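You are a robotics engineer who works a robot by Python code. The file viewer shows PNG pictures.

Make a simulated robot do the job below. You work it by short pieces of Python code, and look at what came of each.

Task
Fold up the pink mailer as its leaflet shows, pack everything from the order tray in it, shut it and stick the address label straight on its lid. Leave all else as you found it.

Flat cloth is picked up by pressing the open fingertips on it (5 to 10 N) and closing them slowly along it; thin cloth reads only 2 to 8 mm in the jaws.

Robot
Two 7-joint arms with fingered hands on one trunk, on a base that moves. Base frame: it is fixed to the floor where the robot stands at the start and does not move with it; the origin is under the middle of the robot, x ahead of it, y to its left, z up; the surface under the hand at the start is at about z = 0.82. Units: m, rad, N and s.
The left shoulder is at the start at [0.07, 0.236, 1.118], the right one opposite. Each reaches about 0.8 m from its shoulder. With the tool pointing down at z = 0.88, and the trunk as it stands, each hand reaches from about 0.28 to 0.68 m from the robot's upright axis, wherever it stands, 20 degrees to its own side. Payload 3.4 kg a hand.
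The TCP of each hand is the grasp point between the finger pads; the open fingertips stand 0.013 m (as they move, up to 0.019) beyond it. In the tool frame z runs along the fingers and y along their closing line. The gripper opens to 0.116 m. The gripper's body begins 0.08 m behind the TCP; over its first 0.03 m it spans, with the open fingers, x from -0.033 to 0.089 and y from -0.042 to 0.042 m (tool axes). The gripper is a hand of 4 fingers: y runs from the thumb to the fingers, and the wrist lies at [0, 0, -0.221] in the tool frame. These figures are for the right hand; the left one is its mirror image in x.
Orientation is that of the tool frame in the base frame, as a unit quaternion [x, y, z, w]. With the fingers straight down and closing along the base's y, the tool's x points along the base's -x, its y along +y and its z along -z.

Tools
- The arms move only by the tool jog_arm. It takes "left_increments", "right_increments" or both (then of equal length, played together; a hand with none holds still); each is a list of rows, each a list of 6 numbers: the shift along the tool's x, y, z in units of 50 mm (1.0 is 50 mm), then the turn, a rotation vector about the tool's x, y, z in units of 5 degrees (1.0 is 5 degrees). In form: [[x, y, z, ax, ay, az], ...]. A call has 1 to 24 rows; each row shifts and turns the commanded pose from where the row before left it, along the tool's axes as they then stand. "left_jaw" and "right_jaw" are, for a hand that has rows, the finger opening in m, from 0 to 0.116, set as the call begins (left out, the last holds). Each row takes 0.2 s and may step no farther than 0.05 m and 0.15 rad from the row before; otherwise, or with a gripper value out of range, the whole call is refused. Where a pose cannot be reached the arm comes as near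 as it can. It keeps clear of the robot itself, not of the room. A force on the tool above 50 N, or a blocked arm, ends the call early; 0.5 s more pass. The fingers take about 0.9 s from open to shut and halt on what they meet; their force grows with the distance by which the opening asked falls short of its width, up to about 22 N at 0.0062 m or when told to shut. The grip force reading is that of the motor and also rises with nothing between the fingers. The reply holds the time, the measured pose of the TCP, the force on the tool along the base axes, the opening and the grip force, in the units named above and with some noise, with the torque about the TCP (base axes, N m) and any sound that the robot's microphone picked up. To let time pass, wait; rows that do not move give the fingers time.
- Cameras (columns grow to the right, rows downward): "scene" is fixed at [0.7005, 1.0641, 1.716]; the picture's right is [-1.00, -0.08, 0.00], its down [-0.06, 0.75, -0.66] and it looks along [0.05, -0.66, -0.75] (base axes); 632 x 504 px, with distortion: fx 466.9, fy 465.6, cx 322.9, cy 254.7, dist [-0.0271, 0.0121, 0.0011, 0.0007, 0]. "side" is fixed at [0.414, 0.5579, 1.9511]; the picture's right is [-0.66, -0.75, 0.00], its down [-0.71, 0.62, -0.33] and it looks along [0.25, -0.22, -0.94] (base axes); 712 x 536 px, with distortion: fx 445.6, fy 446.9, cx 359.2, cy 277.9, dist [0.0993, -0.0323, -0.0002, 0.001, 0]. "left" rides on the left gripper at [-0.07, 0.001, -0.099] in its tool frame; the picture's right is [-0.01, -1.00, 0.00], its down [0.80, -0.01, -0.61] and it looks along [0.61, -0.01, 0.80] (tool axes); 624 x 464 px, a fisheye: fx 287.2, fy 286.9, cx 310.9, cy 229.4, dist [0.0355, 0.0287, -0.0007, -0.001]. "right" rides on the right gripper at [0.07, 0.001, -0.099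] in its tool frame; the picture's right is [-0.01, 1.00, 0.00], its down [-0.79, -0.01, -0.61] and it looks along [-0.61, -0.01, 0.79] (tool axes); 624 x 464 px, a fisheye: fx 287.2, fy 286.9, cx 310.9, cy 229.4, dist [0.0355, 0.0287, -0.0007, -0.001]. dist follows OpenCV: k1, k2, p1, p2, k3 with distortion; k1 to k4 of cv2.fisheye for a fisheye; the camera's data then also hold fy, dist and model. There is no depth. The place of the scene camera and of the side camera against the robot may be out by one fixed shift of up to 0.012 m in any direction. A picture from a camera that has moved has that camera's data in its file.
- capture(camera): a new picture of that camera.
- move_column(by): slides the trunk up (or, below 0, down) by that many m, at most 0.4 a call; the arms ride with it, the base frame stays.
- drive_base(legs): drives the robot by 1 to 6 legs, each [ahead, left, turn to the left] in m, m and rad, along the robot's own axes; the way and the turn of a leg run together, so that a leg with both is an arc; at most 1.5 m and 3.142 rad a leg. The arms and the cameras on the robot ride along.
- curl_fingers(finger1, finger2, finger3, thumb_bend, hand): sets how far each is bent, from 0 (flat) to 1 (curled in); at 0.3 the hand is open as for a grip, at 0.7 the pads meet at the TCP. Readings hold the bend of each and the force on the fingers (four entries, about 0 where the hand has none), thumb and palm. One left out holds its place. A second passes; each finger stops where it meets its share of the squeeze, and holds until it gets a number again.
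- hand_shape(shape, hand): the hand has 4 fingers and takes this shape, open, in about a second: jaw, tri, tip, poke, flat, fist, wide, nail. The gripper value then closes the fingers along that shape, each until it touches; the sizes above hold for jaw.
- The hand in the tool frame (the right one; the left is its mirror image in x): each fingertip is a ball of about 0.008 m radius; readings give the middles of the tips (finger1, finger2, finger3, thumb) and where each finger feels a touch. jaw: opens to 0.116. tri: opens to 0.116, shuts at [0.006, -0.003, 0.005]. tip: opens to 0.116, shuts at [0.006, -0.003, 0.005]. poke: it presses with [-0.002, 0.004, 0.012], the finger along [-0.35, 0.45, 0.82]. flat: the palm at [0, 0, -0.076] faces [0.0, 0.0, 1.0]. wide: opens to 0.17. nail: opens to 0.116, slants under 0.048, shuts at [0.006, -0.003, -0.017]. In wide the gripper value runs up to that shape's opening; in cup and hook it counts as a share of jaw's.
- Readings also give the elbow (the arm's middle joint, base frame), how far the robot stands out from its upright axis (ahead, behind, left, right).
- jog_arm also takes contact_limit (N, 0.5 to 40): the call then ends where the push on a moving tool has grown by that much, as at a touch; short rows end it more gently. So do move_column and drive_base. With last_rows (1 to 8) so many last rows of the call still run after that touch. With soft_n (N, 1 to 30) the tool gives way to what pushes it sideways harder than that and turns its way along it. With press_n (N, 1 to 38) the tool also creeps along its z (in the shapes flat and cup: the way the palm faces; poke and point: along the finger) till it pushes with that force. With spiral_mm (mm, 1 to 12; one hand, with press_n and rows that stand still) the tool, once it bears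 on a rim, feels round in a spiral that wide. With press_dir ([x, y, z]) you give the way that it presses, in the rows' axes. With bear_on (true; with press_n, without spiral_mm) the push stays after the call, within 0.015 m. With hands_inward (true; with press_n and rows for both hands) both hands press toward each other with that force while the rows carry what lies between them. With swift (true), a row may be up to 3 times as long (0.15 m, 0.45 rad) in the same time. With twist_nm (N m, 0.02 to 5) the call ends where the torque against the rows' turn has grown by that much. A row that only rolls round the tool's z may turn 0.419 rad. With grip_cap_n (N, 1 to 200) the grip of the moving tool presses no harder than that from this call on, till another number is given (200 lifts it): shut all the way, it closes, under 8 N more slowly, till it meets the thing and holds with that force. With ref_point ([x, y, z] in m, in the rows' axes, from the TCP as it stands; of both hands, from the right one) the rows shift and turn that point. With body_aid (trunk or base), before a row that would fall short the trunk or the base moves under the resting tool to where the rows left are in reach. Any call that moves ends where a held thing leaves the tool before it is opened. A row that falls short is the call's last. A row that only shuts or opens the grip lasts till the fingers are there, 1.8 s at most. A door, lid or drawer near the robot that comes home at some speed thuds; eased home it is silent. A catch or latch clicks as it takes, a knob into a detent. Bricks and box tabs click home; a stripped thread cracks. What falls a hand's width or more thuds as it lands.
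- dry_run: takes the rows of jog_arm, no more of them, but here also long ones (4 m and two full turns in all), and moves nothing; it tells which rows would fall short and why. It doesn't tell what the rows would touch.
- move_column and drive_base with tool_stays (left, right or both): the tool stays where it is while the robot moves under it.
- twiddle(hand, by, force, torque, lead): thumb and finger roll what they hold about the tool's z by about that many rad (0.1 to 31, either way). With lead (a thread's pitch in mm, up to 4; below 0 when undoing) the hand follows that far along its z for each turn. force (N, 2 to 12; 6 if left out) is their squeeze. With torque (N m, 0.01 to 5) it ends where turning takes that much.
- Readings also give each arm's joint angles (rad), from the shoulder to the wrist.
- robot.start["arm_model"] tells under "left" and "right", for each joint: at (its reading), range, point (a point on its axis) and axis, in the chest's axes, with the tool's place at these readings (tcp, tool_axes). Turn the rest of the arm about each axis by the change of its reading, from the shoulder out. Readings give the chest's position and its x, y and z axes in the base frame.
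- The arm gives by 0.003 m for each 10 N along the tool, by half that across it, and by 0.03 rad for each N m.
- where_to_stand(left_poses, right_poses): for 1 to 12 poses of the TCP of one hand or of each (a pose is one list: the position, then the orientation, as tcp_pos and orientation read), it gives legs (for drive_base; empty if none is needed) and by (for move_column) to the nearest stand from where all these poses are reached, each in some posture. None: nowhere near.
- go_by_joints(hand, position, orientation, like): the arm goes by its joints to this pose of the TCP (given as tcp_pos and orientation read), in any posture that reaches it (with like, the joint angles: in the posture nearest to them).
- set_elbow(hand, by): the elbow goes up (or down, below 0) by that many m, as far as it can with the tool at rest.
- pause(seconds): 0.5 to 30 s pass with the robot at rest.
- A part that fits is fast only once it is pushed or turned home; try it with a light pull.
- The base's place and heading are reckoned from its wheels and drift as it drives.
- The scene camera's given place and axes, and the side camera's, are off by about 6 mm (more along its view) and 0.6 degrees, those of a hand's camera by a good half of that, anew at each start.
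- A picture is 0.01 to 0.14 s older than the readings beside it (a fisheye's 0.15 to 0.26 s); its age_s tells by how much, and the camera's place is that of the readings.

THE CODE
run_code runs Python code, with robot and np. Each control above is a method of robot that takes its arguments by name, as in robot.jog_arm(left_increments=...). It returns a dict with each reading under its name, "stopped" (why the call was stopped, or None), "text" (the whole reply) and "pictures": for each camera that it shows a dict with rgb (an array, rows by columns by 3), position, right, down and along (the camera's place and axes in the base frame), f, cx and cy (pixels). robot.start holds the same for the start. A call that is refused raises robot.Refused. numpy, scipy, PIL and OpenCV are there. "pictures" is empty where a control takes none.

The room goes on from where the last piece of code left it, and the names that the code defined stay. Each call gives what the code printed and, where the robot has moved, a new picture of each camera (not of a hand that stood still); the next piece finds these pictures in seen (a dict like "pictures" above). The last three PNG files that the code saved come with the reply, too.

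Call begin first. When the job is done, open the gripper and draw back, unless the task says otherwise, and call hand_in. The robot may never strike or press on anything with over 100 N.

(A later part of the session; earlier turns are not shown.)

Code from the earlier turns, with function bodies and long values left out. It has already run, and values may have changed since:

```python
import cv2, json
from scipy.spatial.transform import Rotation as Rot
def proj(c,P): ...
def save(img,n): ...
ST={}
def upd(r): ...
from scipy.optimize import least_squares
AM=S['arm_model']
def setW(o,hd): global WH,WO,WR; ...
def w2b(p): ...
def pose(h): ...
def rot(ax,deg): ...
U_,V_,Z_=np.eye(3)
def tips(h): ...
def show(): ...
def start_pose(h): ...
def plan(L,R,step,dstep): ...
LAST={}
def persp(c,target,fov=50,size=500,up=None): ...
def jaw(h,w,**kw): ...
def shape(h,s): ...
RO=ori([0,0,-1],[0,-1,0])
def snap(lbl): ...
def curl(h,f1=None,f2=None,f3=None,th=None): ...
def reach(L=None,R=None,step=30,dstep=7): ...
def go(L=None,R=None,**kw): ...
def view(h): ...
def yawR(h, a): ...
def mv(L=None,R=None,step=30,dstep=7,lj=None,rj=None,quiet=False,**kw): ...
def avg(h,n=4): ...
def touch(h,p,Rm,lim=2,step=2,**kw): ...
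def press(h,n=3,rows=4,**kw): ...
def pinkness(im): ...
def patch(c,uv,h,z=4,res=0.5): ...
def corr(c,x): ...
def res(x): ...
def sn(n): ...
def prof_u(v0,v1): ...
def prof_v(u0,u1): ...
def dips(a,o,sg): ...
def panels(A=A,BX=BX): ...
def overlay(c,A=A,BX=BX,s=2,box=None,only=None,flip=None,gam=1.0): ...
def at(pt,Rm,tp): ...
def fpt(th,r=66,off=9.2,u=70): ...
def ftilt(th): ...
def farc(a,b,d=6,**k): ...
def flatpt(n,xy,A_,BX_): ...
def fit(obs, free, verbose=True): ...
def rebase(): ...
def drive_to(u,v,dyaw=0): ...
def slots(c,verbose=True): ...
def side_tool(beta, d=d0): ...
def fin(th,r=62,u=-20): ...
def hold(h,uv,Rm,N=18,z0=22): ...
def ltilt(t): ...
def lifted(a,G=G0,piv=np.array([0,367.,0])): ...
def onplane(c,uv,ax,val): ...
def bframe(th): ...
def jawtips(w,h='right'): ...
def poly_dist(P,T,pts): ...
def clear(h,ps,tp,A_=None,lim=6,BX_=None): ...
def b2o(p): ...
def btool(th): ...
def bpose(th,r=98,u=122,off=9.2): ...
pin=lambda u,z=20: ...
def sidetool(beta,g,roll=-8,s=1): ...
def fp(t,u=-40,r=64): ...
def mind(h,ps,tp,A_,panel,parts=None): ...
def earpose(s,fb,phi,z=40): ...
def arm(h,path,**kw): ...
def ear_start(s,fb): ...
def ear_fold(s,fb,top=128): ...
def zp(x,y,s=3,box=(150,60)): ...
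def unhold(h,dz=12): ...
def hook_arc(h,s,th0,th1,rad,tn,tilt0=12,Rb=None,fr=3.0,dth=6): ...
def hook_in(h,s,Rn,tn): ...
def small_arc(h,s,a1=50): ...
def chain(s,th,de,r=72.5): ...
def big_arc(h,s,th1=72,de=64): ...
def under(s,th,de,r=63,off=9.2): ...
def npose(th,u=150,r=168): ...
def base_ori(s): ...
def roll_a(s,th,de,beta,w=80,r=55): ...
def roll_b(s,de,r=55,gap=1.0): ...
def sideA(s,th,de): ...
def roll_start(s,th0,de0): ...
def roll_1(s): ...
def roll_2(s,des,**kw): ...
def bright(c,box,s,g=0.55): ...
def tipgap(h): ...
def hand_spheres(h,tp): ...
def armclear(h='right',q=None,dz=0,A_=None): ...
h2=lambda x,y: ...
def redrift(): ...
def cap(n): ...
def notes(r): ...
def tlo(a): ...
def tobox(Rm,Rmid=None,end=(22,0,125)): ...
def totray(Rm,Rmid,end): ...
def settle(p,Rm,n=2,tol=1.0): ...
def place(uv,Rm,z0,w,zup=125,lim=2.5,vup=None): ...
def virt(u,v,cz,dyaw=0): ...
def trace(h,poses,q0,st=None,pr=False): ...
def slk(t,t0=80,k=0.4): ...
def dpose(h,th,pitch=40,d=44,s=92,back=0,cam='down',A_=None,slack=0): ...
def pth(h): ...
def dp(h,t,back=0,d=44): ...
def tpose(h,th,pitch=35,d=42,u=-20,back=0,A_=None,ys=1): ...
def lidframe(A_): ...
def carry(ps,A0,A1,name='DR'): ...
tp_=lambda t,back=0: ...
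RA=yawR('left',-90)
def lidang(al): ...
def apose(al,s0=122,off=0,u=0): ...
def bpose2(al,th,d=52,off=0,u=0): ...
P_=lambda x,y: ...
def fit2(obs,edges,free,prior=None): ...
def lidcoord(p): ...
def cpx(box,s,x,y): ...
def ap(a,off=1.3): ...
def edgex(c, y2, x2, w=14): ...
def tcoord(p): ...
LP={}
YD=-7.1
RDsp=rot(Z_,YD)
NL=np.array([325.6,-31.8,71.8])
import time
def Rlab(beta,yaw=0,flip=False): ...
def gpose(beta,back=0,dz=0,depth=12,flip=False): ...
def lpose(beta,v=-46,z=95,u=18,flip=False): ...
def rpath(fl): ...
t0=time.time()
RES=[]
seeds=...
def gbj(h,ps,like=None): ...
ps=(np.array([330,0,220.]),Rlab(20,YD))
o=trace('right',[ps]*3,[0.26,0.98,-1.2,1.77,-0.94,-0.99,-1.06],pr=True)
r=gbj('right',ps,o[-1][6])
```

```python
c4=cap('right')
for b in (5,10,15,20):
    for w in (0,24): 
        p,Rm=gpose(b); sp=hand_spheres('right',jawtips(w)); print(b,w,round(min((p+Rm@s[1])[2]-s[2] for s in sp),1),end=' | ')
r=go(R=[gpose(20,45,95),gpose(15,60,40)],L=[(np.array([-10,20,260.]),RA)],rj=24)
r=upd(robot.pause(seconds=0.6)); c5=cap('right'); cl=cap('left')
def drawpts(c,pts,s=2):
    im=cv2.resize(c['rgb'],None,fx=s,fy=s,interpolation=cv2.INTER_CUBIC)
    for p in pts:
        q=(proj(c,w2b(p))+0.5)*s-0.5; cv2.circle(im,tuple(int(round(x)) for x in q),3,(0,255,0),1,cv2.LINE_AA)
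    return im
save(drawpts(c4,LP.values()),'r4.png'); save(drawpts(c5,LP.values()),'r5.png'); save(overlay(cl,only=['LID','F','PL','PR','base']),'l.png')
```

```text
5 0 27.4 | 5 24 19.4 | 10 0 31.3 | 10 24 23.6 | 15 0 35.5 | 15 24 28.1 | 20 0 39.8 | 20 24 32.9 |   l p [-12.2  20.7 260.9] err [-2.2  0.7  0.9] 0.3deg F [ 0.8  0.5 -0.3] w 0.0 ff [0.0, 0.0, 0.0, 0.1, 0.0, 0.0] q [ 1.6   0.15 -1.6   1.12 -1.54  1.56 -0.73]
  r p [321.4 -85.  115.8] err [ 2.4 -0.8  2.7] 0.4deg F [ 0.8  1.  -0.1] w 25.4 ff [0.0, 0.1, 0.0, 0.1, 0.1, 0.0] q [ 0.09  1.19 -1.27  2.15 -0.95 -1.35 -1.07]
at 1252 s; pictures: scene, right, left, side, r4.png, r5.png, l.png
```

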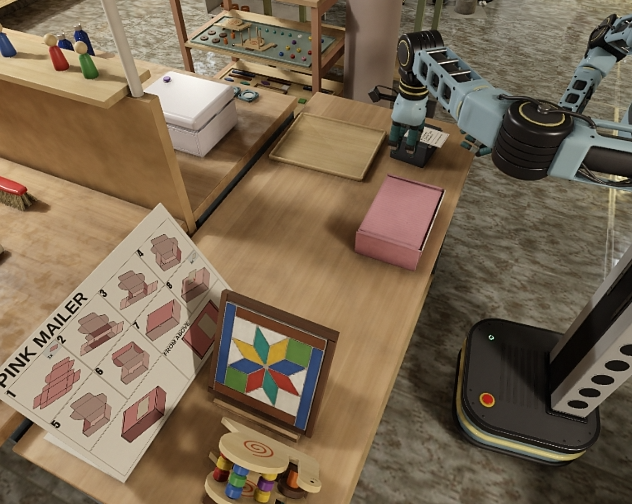

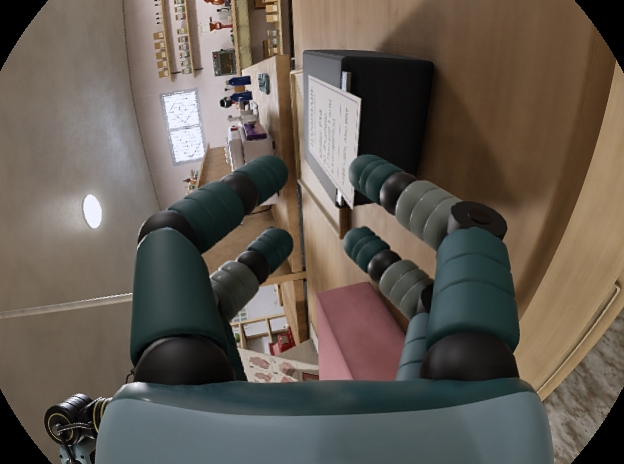

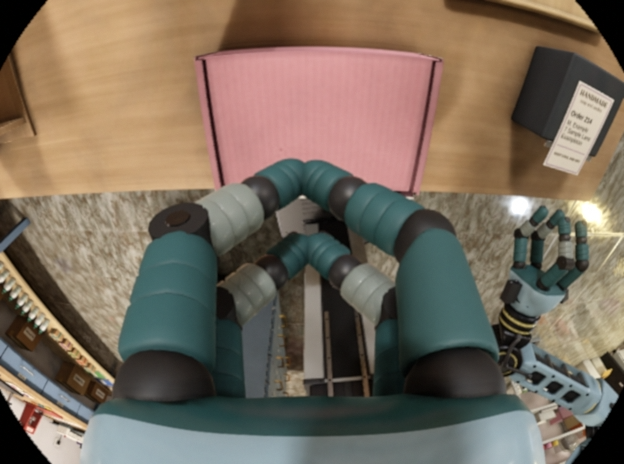

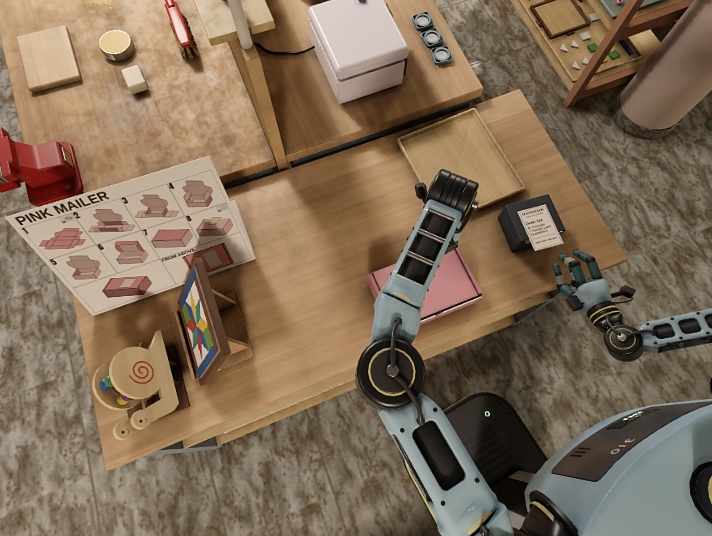

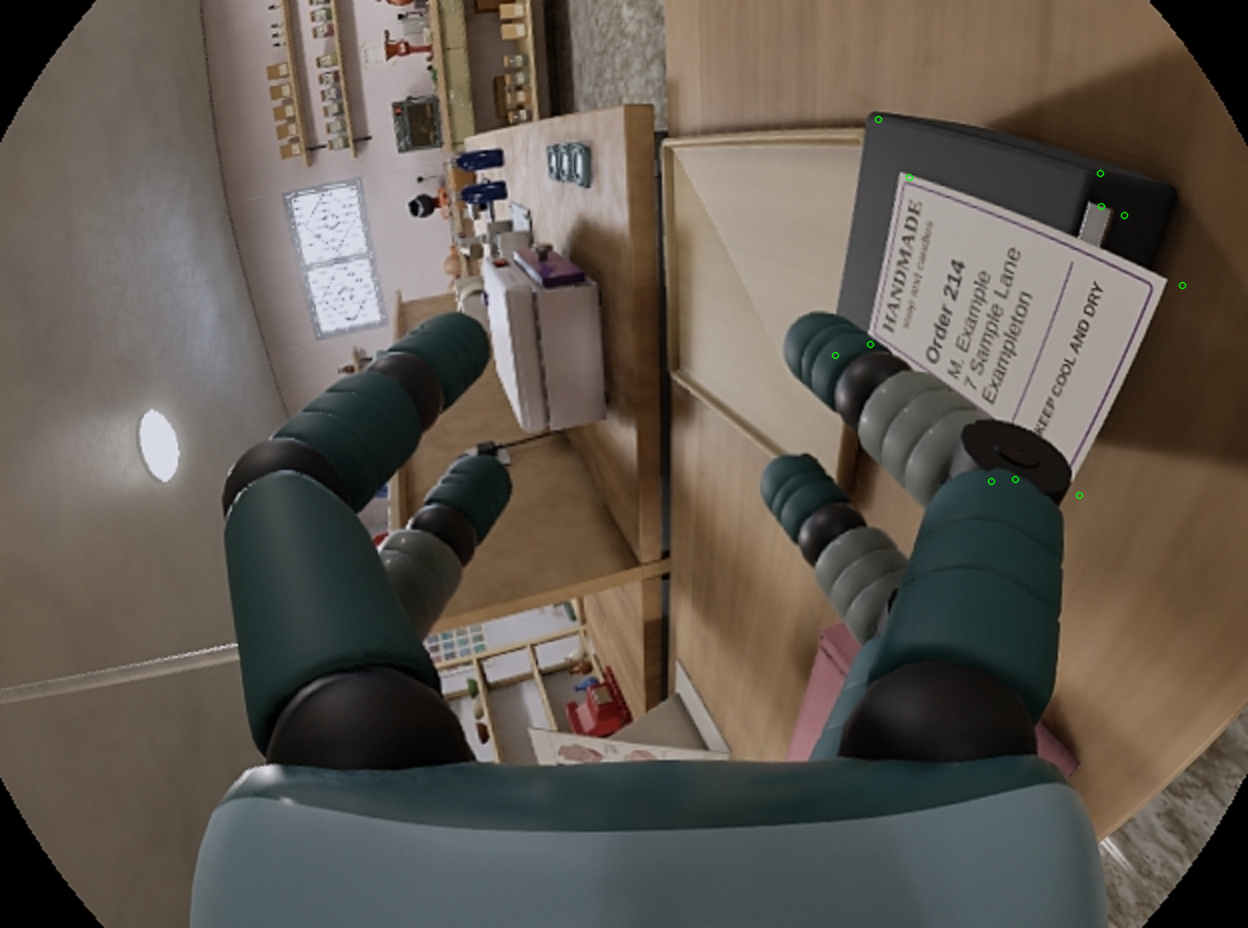

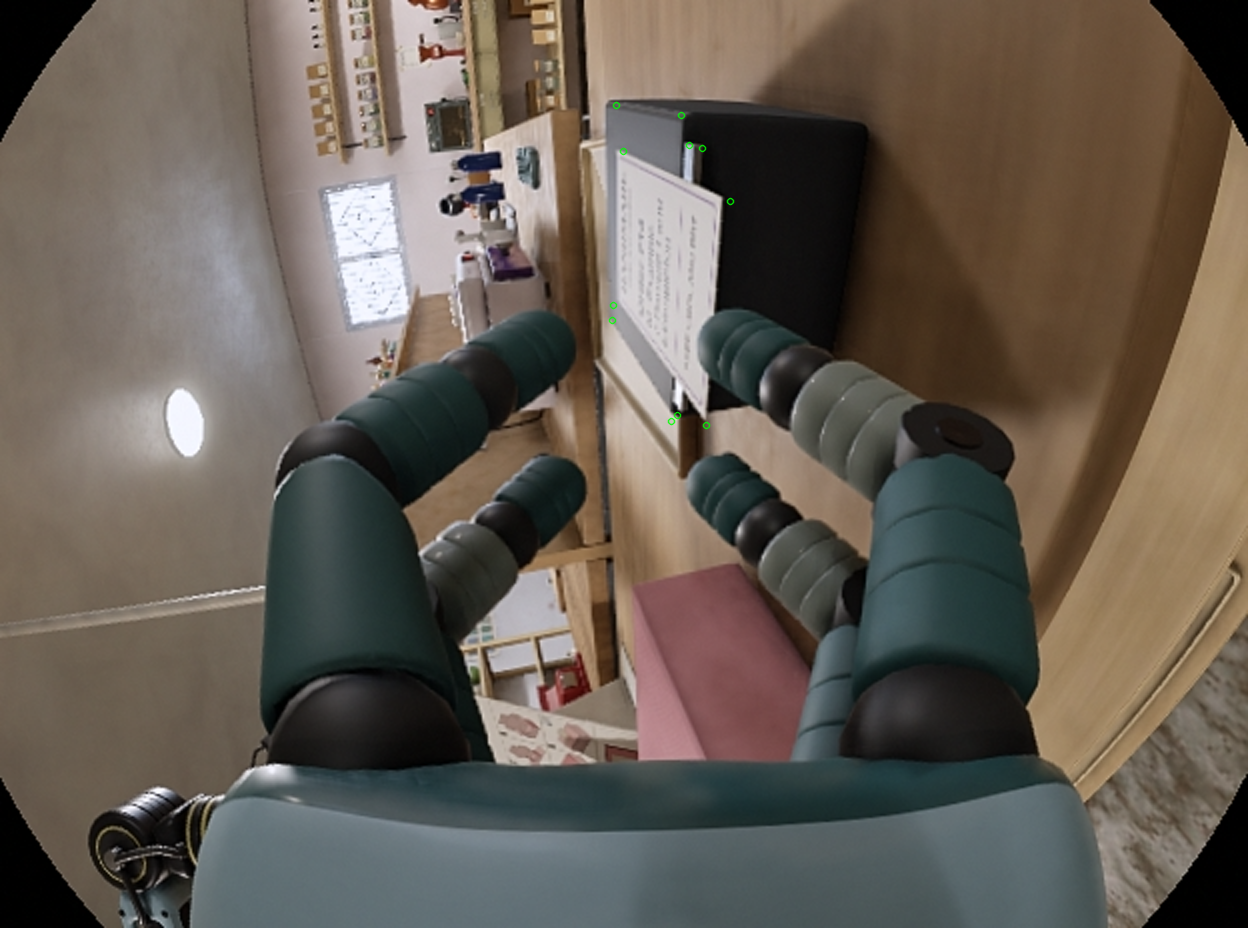

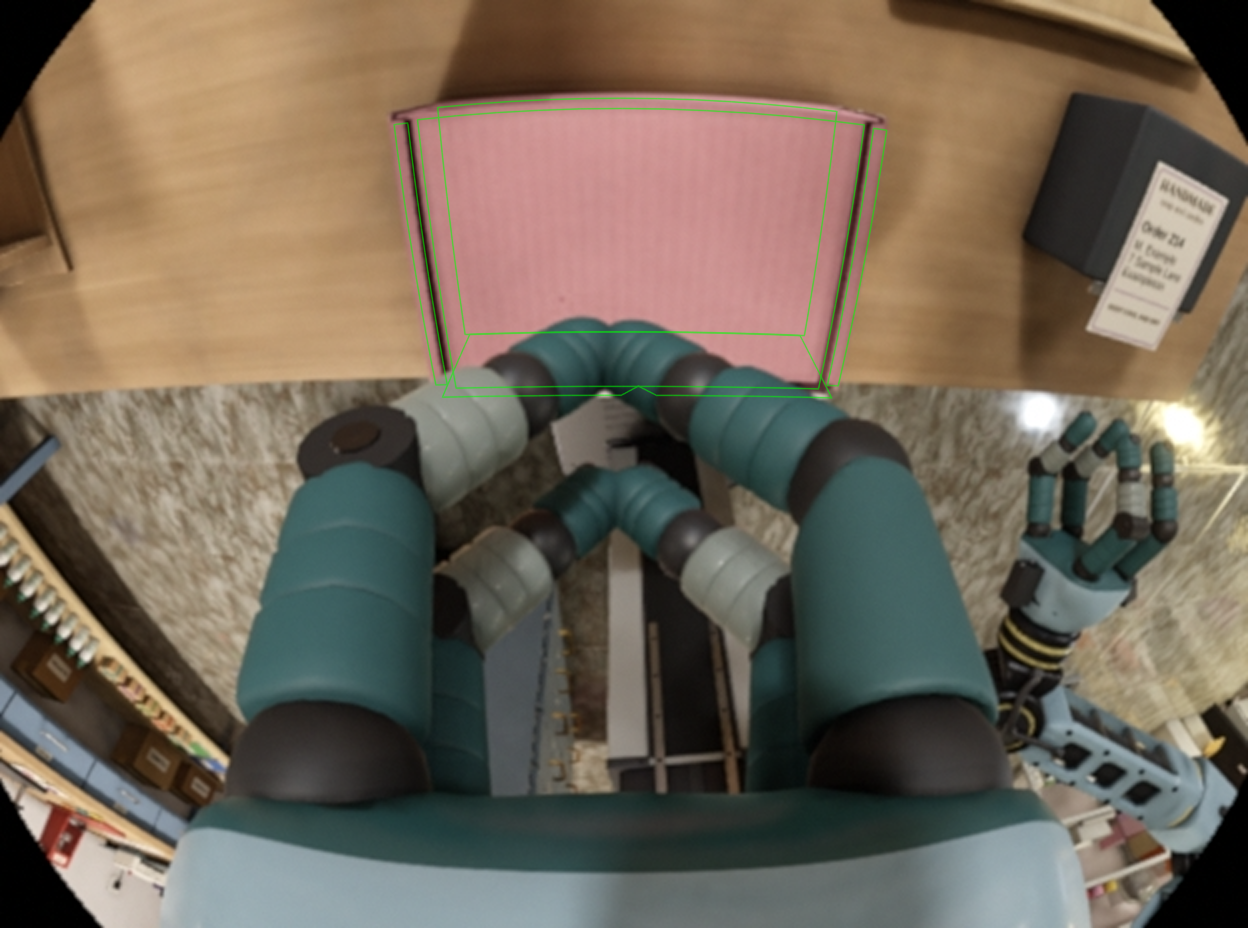

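```python
LW,LL=76,115
def labcorners(x,W=None,L=None):
    W=W or LW; L=L or LL
    Rm=rot(Z_,x[3])@rot(U_,x[4] if len(x)>4 else 0)@rot(V_,x[5] if len(x)>5 else 0)
    return {k:np.array(x[:3])+Rm@np.array(p) for k,p in {'near_l':(-W/2,0,0),'near_r':(W/2,0,0),'far_r':(W/2,L,0),'far_l':(-W/2,L,0)}.items()}
ob=[(c4,'far_r',(900,172)),(c4,'near_r',(1167,279)),(c4,'far_l',(868,334)),(c5,'far_r',(618,149)),(c5,'near_r',(723,196)),(c5,'near_l',(707,421)),(c5,'far_l',(615,298))]
def f(x):
    C=labcorners(x[:4],x[4],x[5]); return np.concatenate([proj(c,w2b(C[k]))-h2(*p) for c,k,p in ob])
s=least_squares(f,[*NL,YD,76,115]); print(s.x.round(1),s.fun.round(1))
NL=s.x[:3].copy(); YD=s.x[3]; RDsp=rot(Z_,YD)
r=go(R=[gpose(4,40,0)],step=12)
r=upd(robot.pause(seconds=0.6)); c6=cap('right'); save(drawpts(c6,labcorners([*NL,YD]).values()),'r.png')
```

```text
[325.7 -27.1  70.7  -7.4  76.6 116.6] [-0.3 -0.1  0.6 -0.2 -0.6  0.9 -0.4 -0.5  0.3  0.8 -0.9 -1.1  1.4  0.2]
  r p [318.8 -60.8  72.1] err [-2.6 -1.   1.1] 0.2deg F [ 0.1 -1.2  0.5] w 25.4 ff [0.0, 0.0, 0.0, 0.0, 0.0, 0.0] q [ 0.11  0.95 -1.29  1.75 -1.22 -1.37 -0.89]
at 1254 s; pictures: scene, right, side, r.png
```

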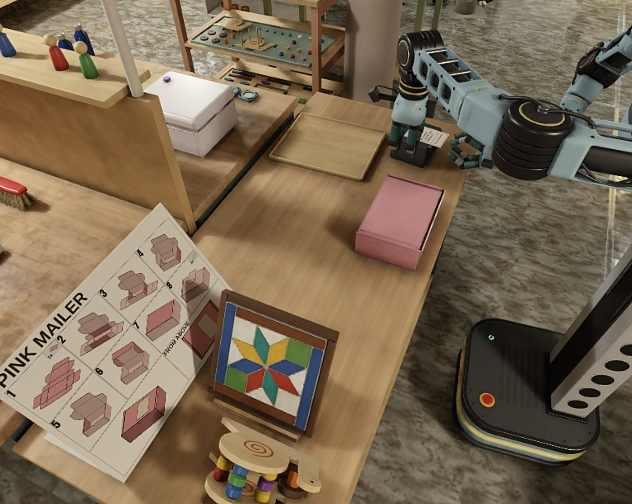

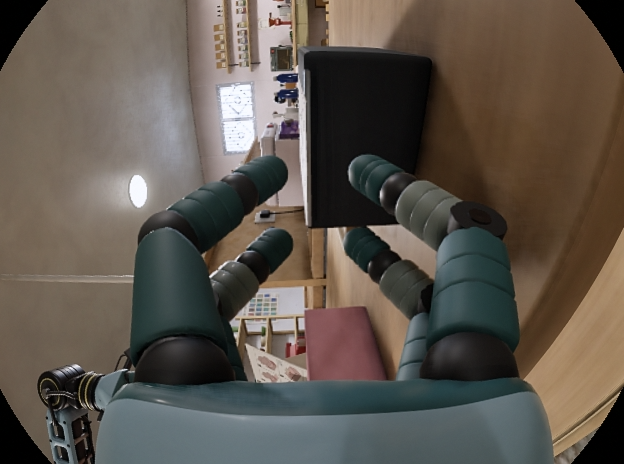

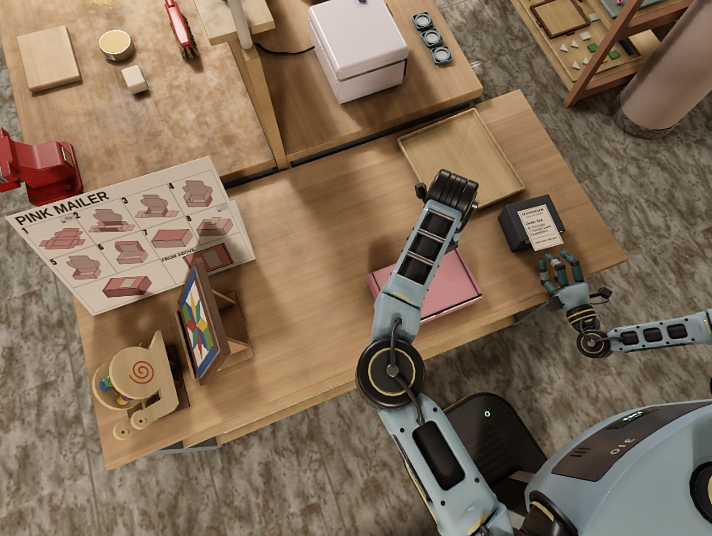

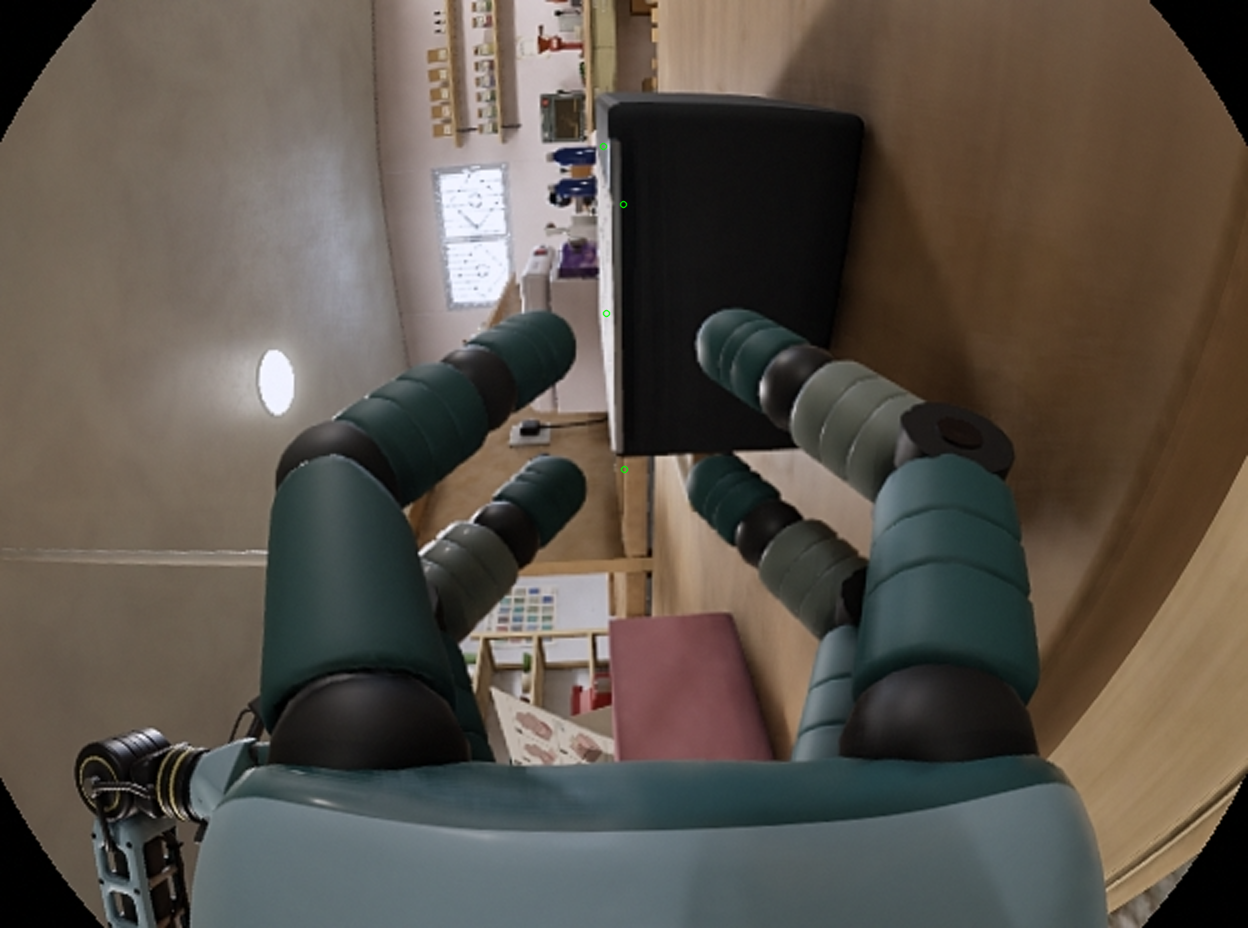

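```python
print([((proj(c6,w2b(t))+0.5)*2-0.5).round() for t in tips('right')])
NL[2]=73.0
r=go(R=[gpose(4,20,0),gpose(4,0,0,depth=11)],step=5,contact_limit=4)
r=upd(robot.pause(seconds=0.6)); c7=cap('right'); cl=cap('left'); print(tips('right').round(1))
save(drawpts(c7,list(labcorners([*NL,YD]).values())+list(tips('right'))),'r.png'); save(bright(cl,(500,40,624,260),4,0.9),'l.png'); save(bright(cap('side'),(490,180,610,320),7,0.9),'s.png')
```

```text
[array([734., 343.]), array([713., 492.]), array([544., 494.]), array([530., 346.])]
  r p [327.7 -21.   70.3] err [ 1.2  0.1 -3. ] 0.1deg F [-0.1  0.3  0.4] w 25.4 ff [0.1, 0.0, 0.0, 0.1, 0.0, 0.0] q [ 0.18  0.93 -1.25  1.68 -1.17 -1.28 -0.87]
[[348.  -21.1  50. ]
 [309.8 -15.7  50.7]
 [309.9 -13.3  90.1]
 [347.7 -17.7  89.8]]
at 1257 s; pictures: scene, right, side, r.png, l.png, s.png
```

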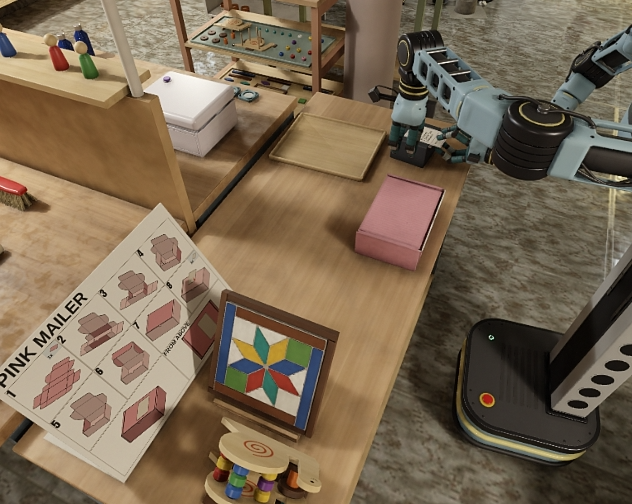

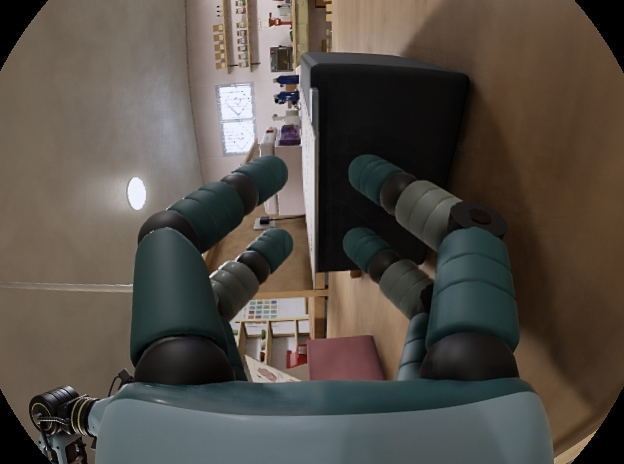

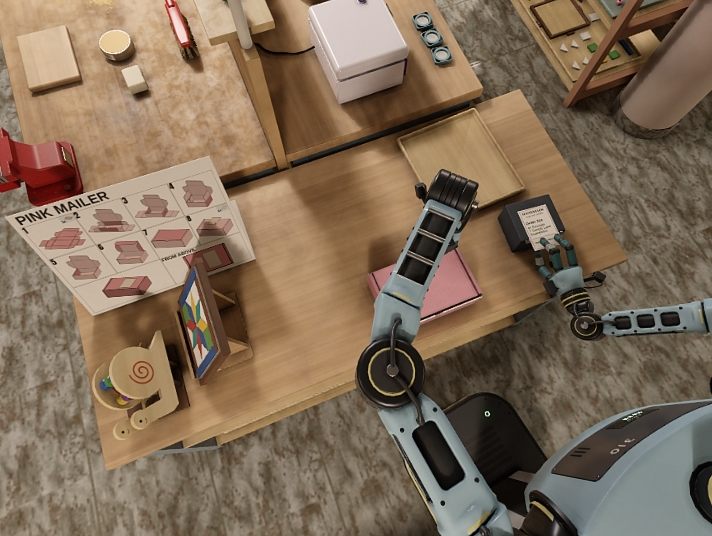

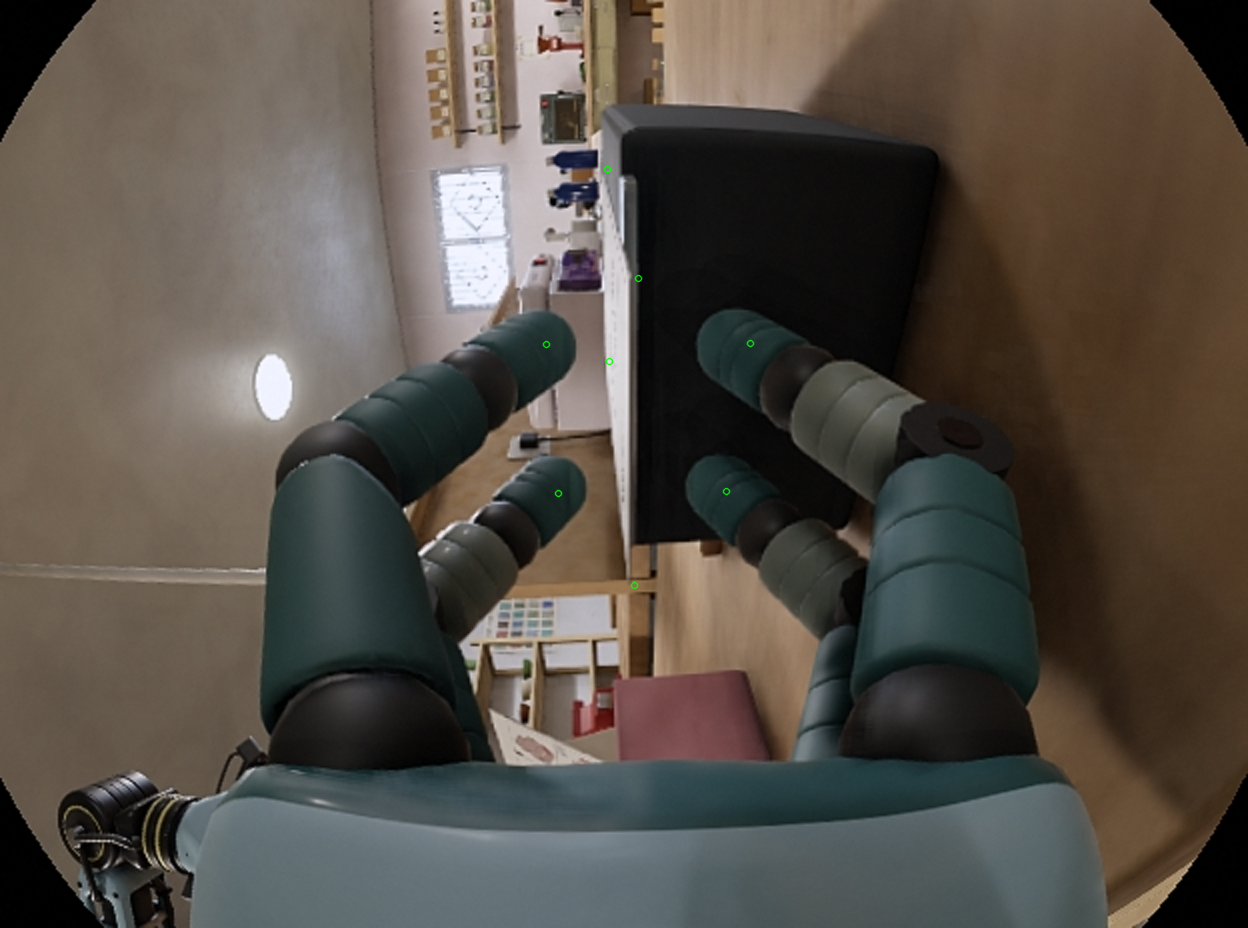

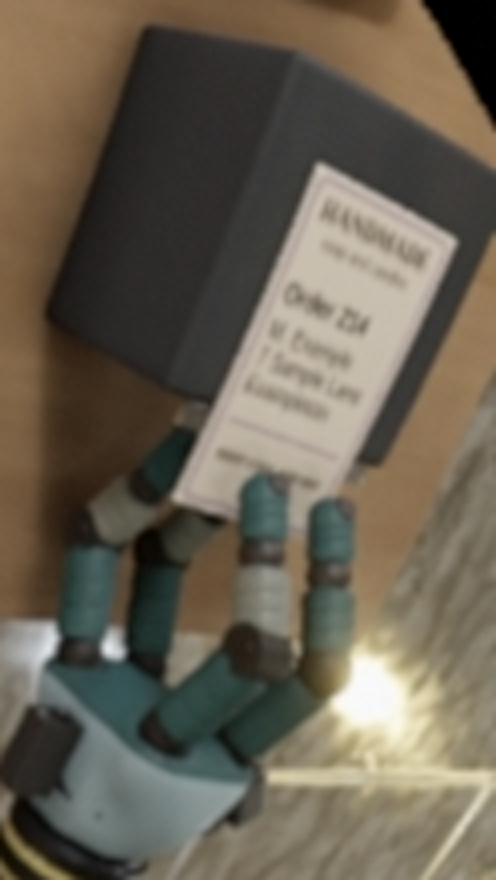

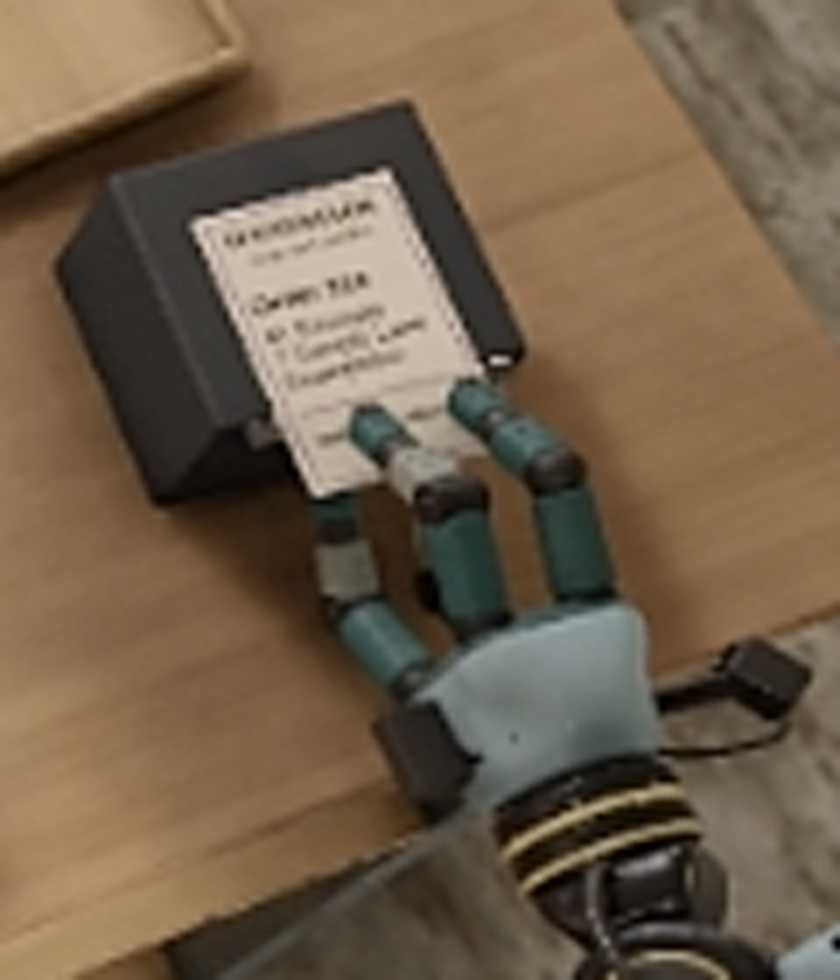

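```python
r=mv(R=[gpose(4,0,1.0,depth=12)],step=2)
r=upd(robot.pause(seconds=0.5)); print(pose('right')[0])
r=jaw('right',0,grip_cap_n=10)
r=upd(robot.pause(seconds=0.8)); show(); print(ST['right_grip_force'],tips('right').round(1))
c7=cap('right'); save(drawpts(c7,[]),'r.png'); save(bright(cap('side'),(490,180,610,320),7,0.9),'s.png')
```

```text
r p [327.2 -20.   75.8] err [0.7 0.1 1.5] 0.2deg F [-0.1  0.8  0.5] w 25.4 ff [0.0, 0.0, 0.0, 0.0, 0.1, 0.0] q [ 0.18  0.94 -1.25  1.7  -1.16 -1.28 -0.89]
[327.1484 -20.0403  76.    ]
t 1261.2 stopped None chestz 1.3006
  l p [-12.2  20.7 260.8] z [-0. -0. -1.] y [-1.  0.  0.] F [-0.7  0.2  0.4] w 0.0 jaw ff [0.1, 0.0, 0.0, 0.0, 0.0, 0.1] q [ 1.6   0.15 -1.6   1.12 -1.54  1.56 -0.72]
  r p [327.1 -20.   76. ] z [ 0.13  0.99 -0.07] y [-0.01 -0.07 -1.  ] F [ 0.2 -0.2  0.1] w 0.3 jaw ff [7.7, 7.9, 8.0, 0.1, 7.9, 0.1] q [ 0.18  0.94 -1.25  1.7  -1.17 -1.28 -0.89]
10.4 [[345.5 -19.4  69.3]
 [307.9 -14.1  69.3]
 [308.2 -13.5  81. ]
 [346.8 -19.6  81.6]]
at 1261 s; pictures: scene, right, side, r.png, s.png
```

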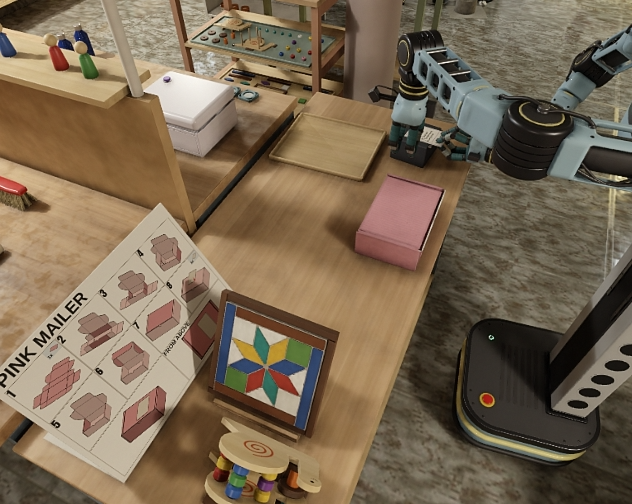

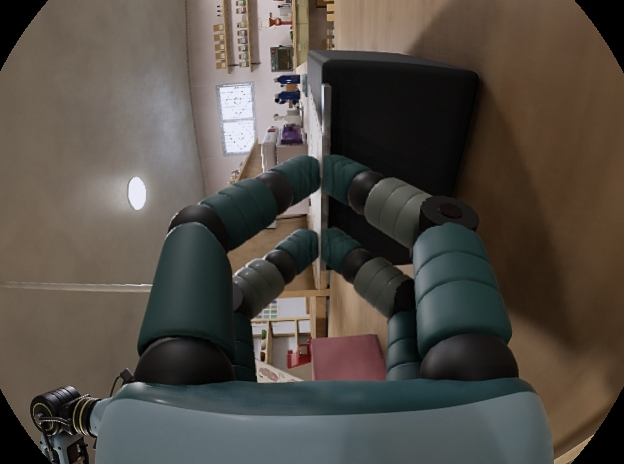

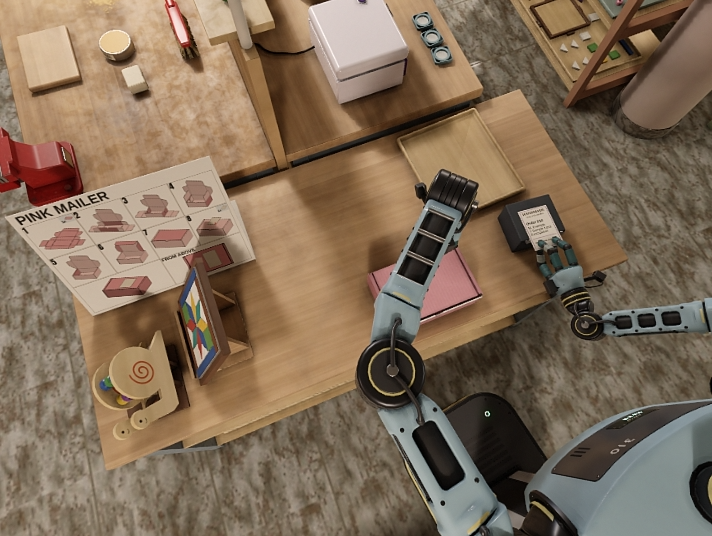

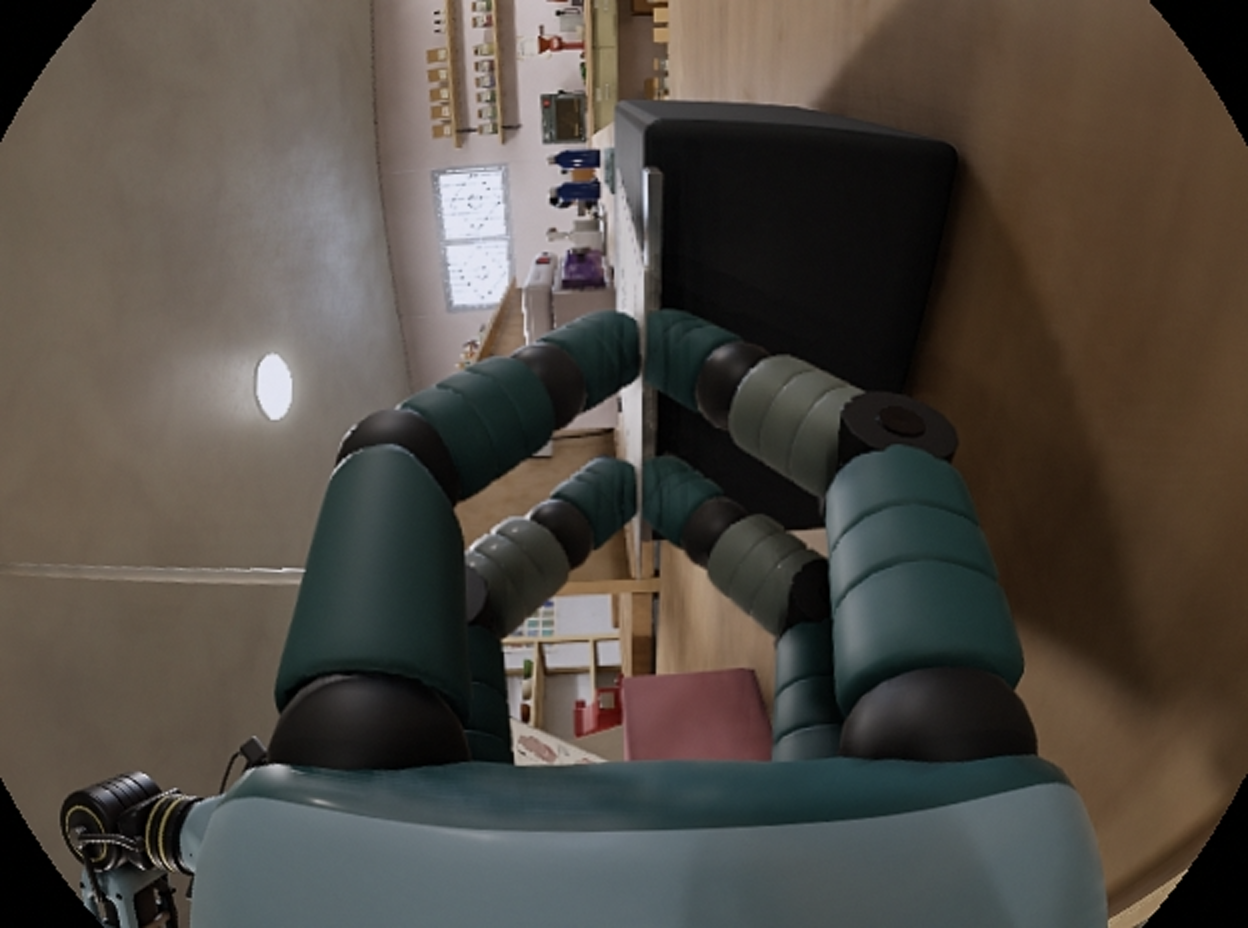

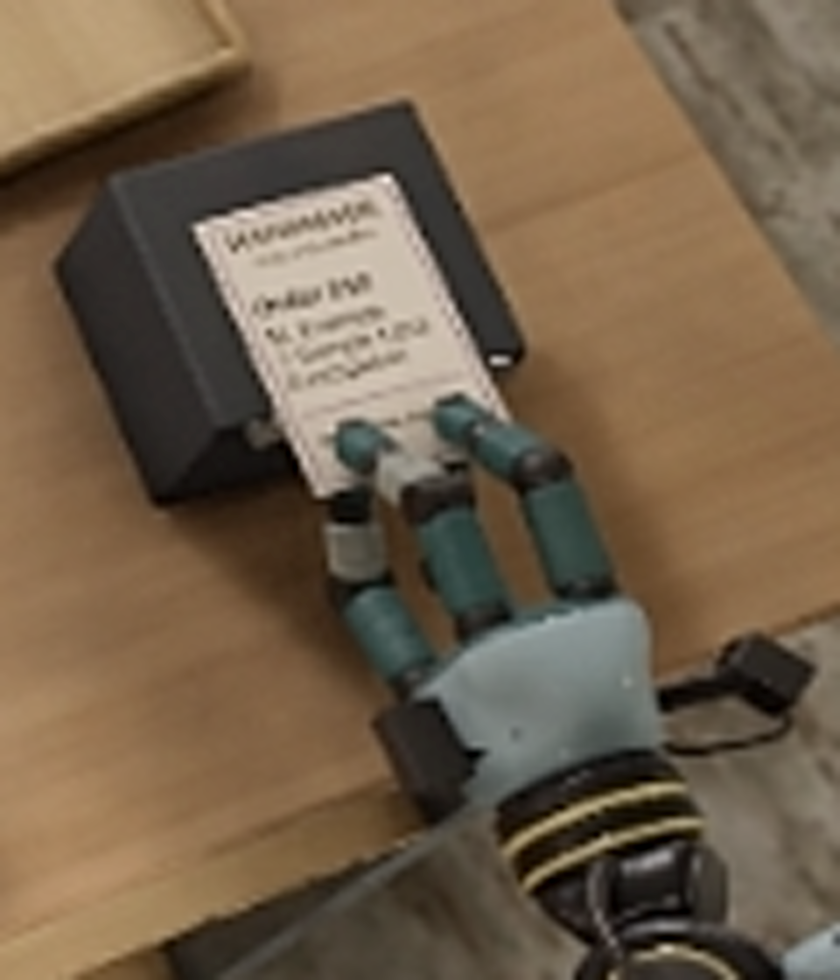

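```python
r=go(R=[gpose(4,6,6),gpose(4,20,20),gpose(4,25,40)],step=4,contact_limit=6)
r=upd(robot.pause(seconds=0.8)); show()
c7=cap('right'); save(drawpts(c7,[]),'r.png'); save(bright(cap('side'),(490,180,610,320),7,0.9),'s.png'); save(bright(cap('left'),(500,40,624,260),4,0.9),'l.png')
```

```text
r p [322.9 -45.8 113.1] err [-0.5 -0.8 -0.2] 0.5deg F [ 0.1 -0.4  0.1] w 0.3 ff [7.8, 8.1, 7.9, 0.1, 7.9, 0.0] q [ 0.13  1.04 -1.24  1.91 -1.14 -1.36 -0.99]
t 1265.2 stopped None chestz 1.3006
  l p [-12.3  20.7 260.8] z [-0. -0. -1.] y [-1.  0.  0.] F [ 0.1  0.  -0.4] w 0.0 jaw ff [0.0, 0.1, 0.0, 0.1, 0.0, 0.1] q [ 1.6   0.15 -1.6   1.12 -1.54  1.56 -0.72]
  r p [322.9 -45.8 113.2] z [ 0.14  0.99 -0.07] y [-0.   -0.07 -1.  ] F [ 0.2 -0.8  0.1] w 0.3 jaw ff [7.9, 8.0, 7.9, 0.0, 7.9, 0.1] q [ 0.13  1.04 -1.24  1.91 -1.14 -1.36 -0.99]
at 1265 s; pictures: scene, right, side, r.png, s.png, l.png
```

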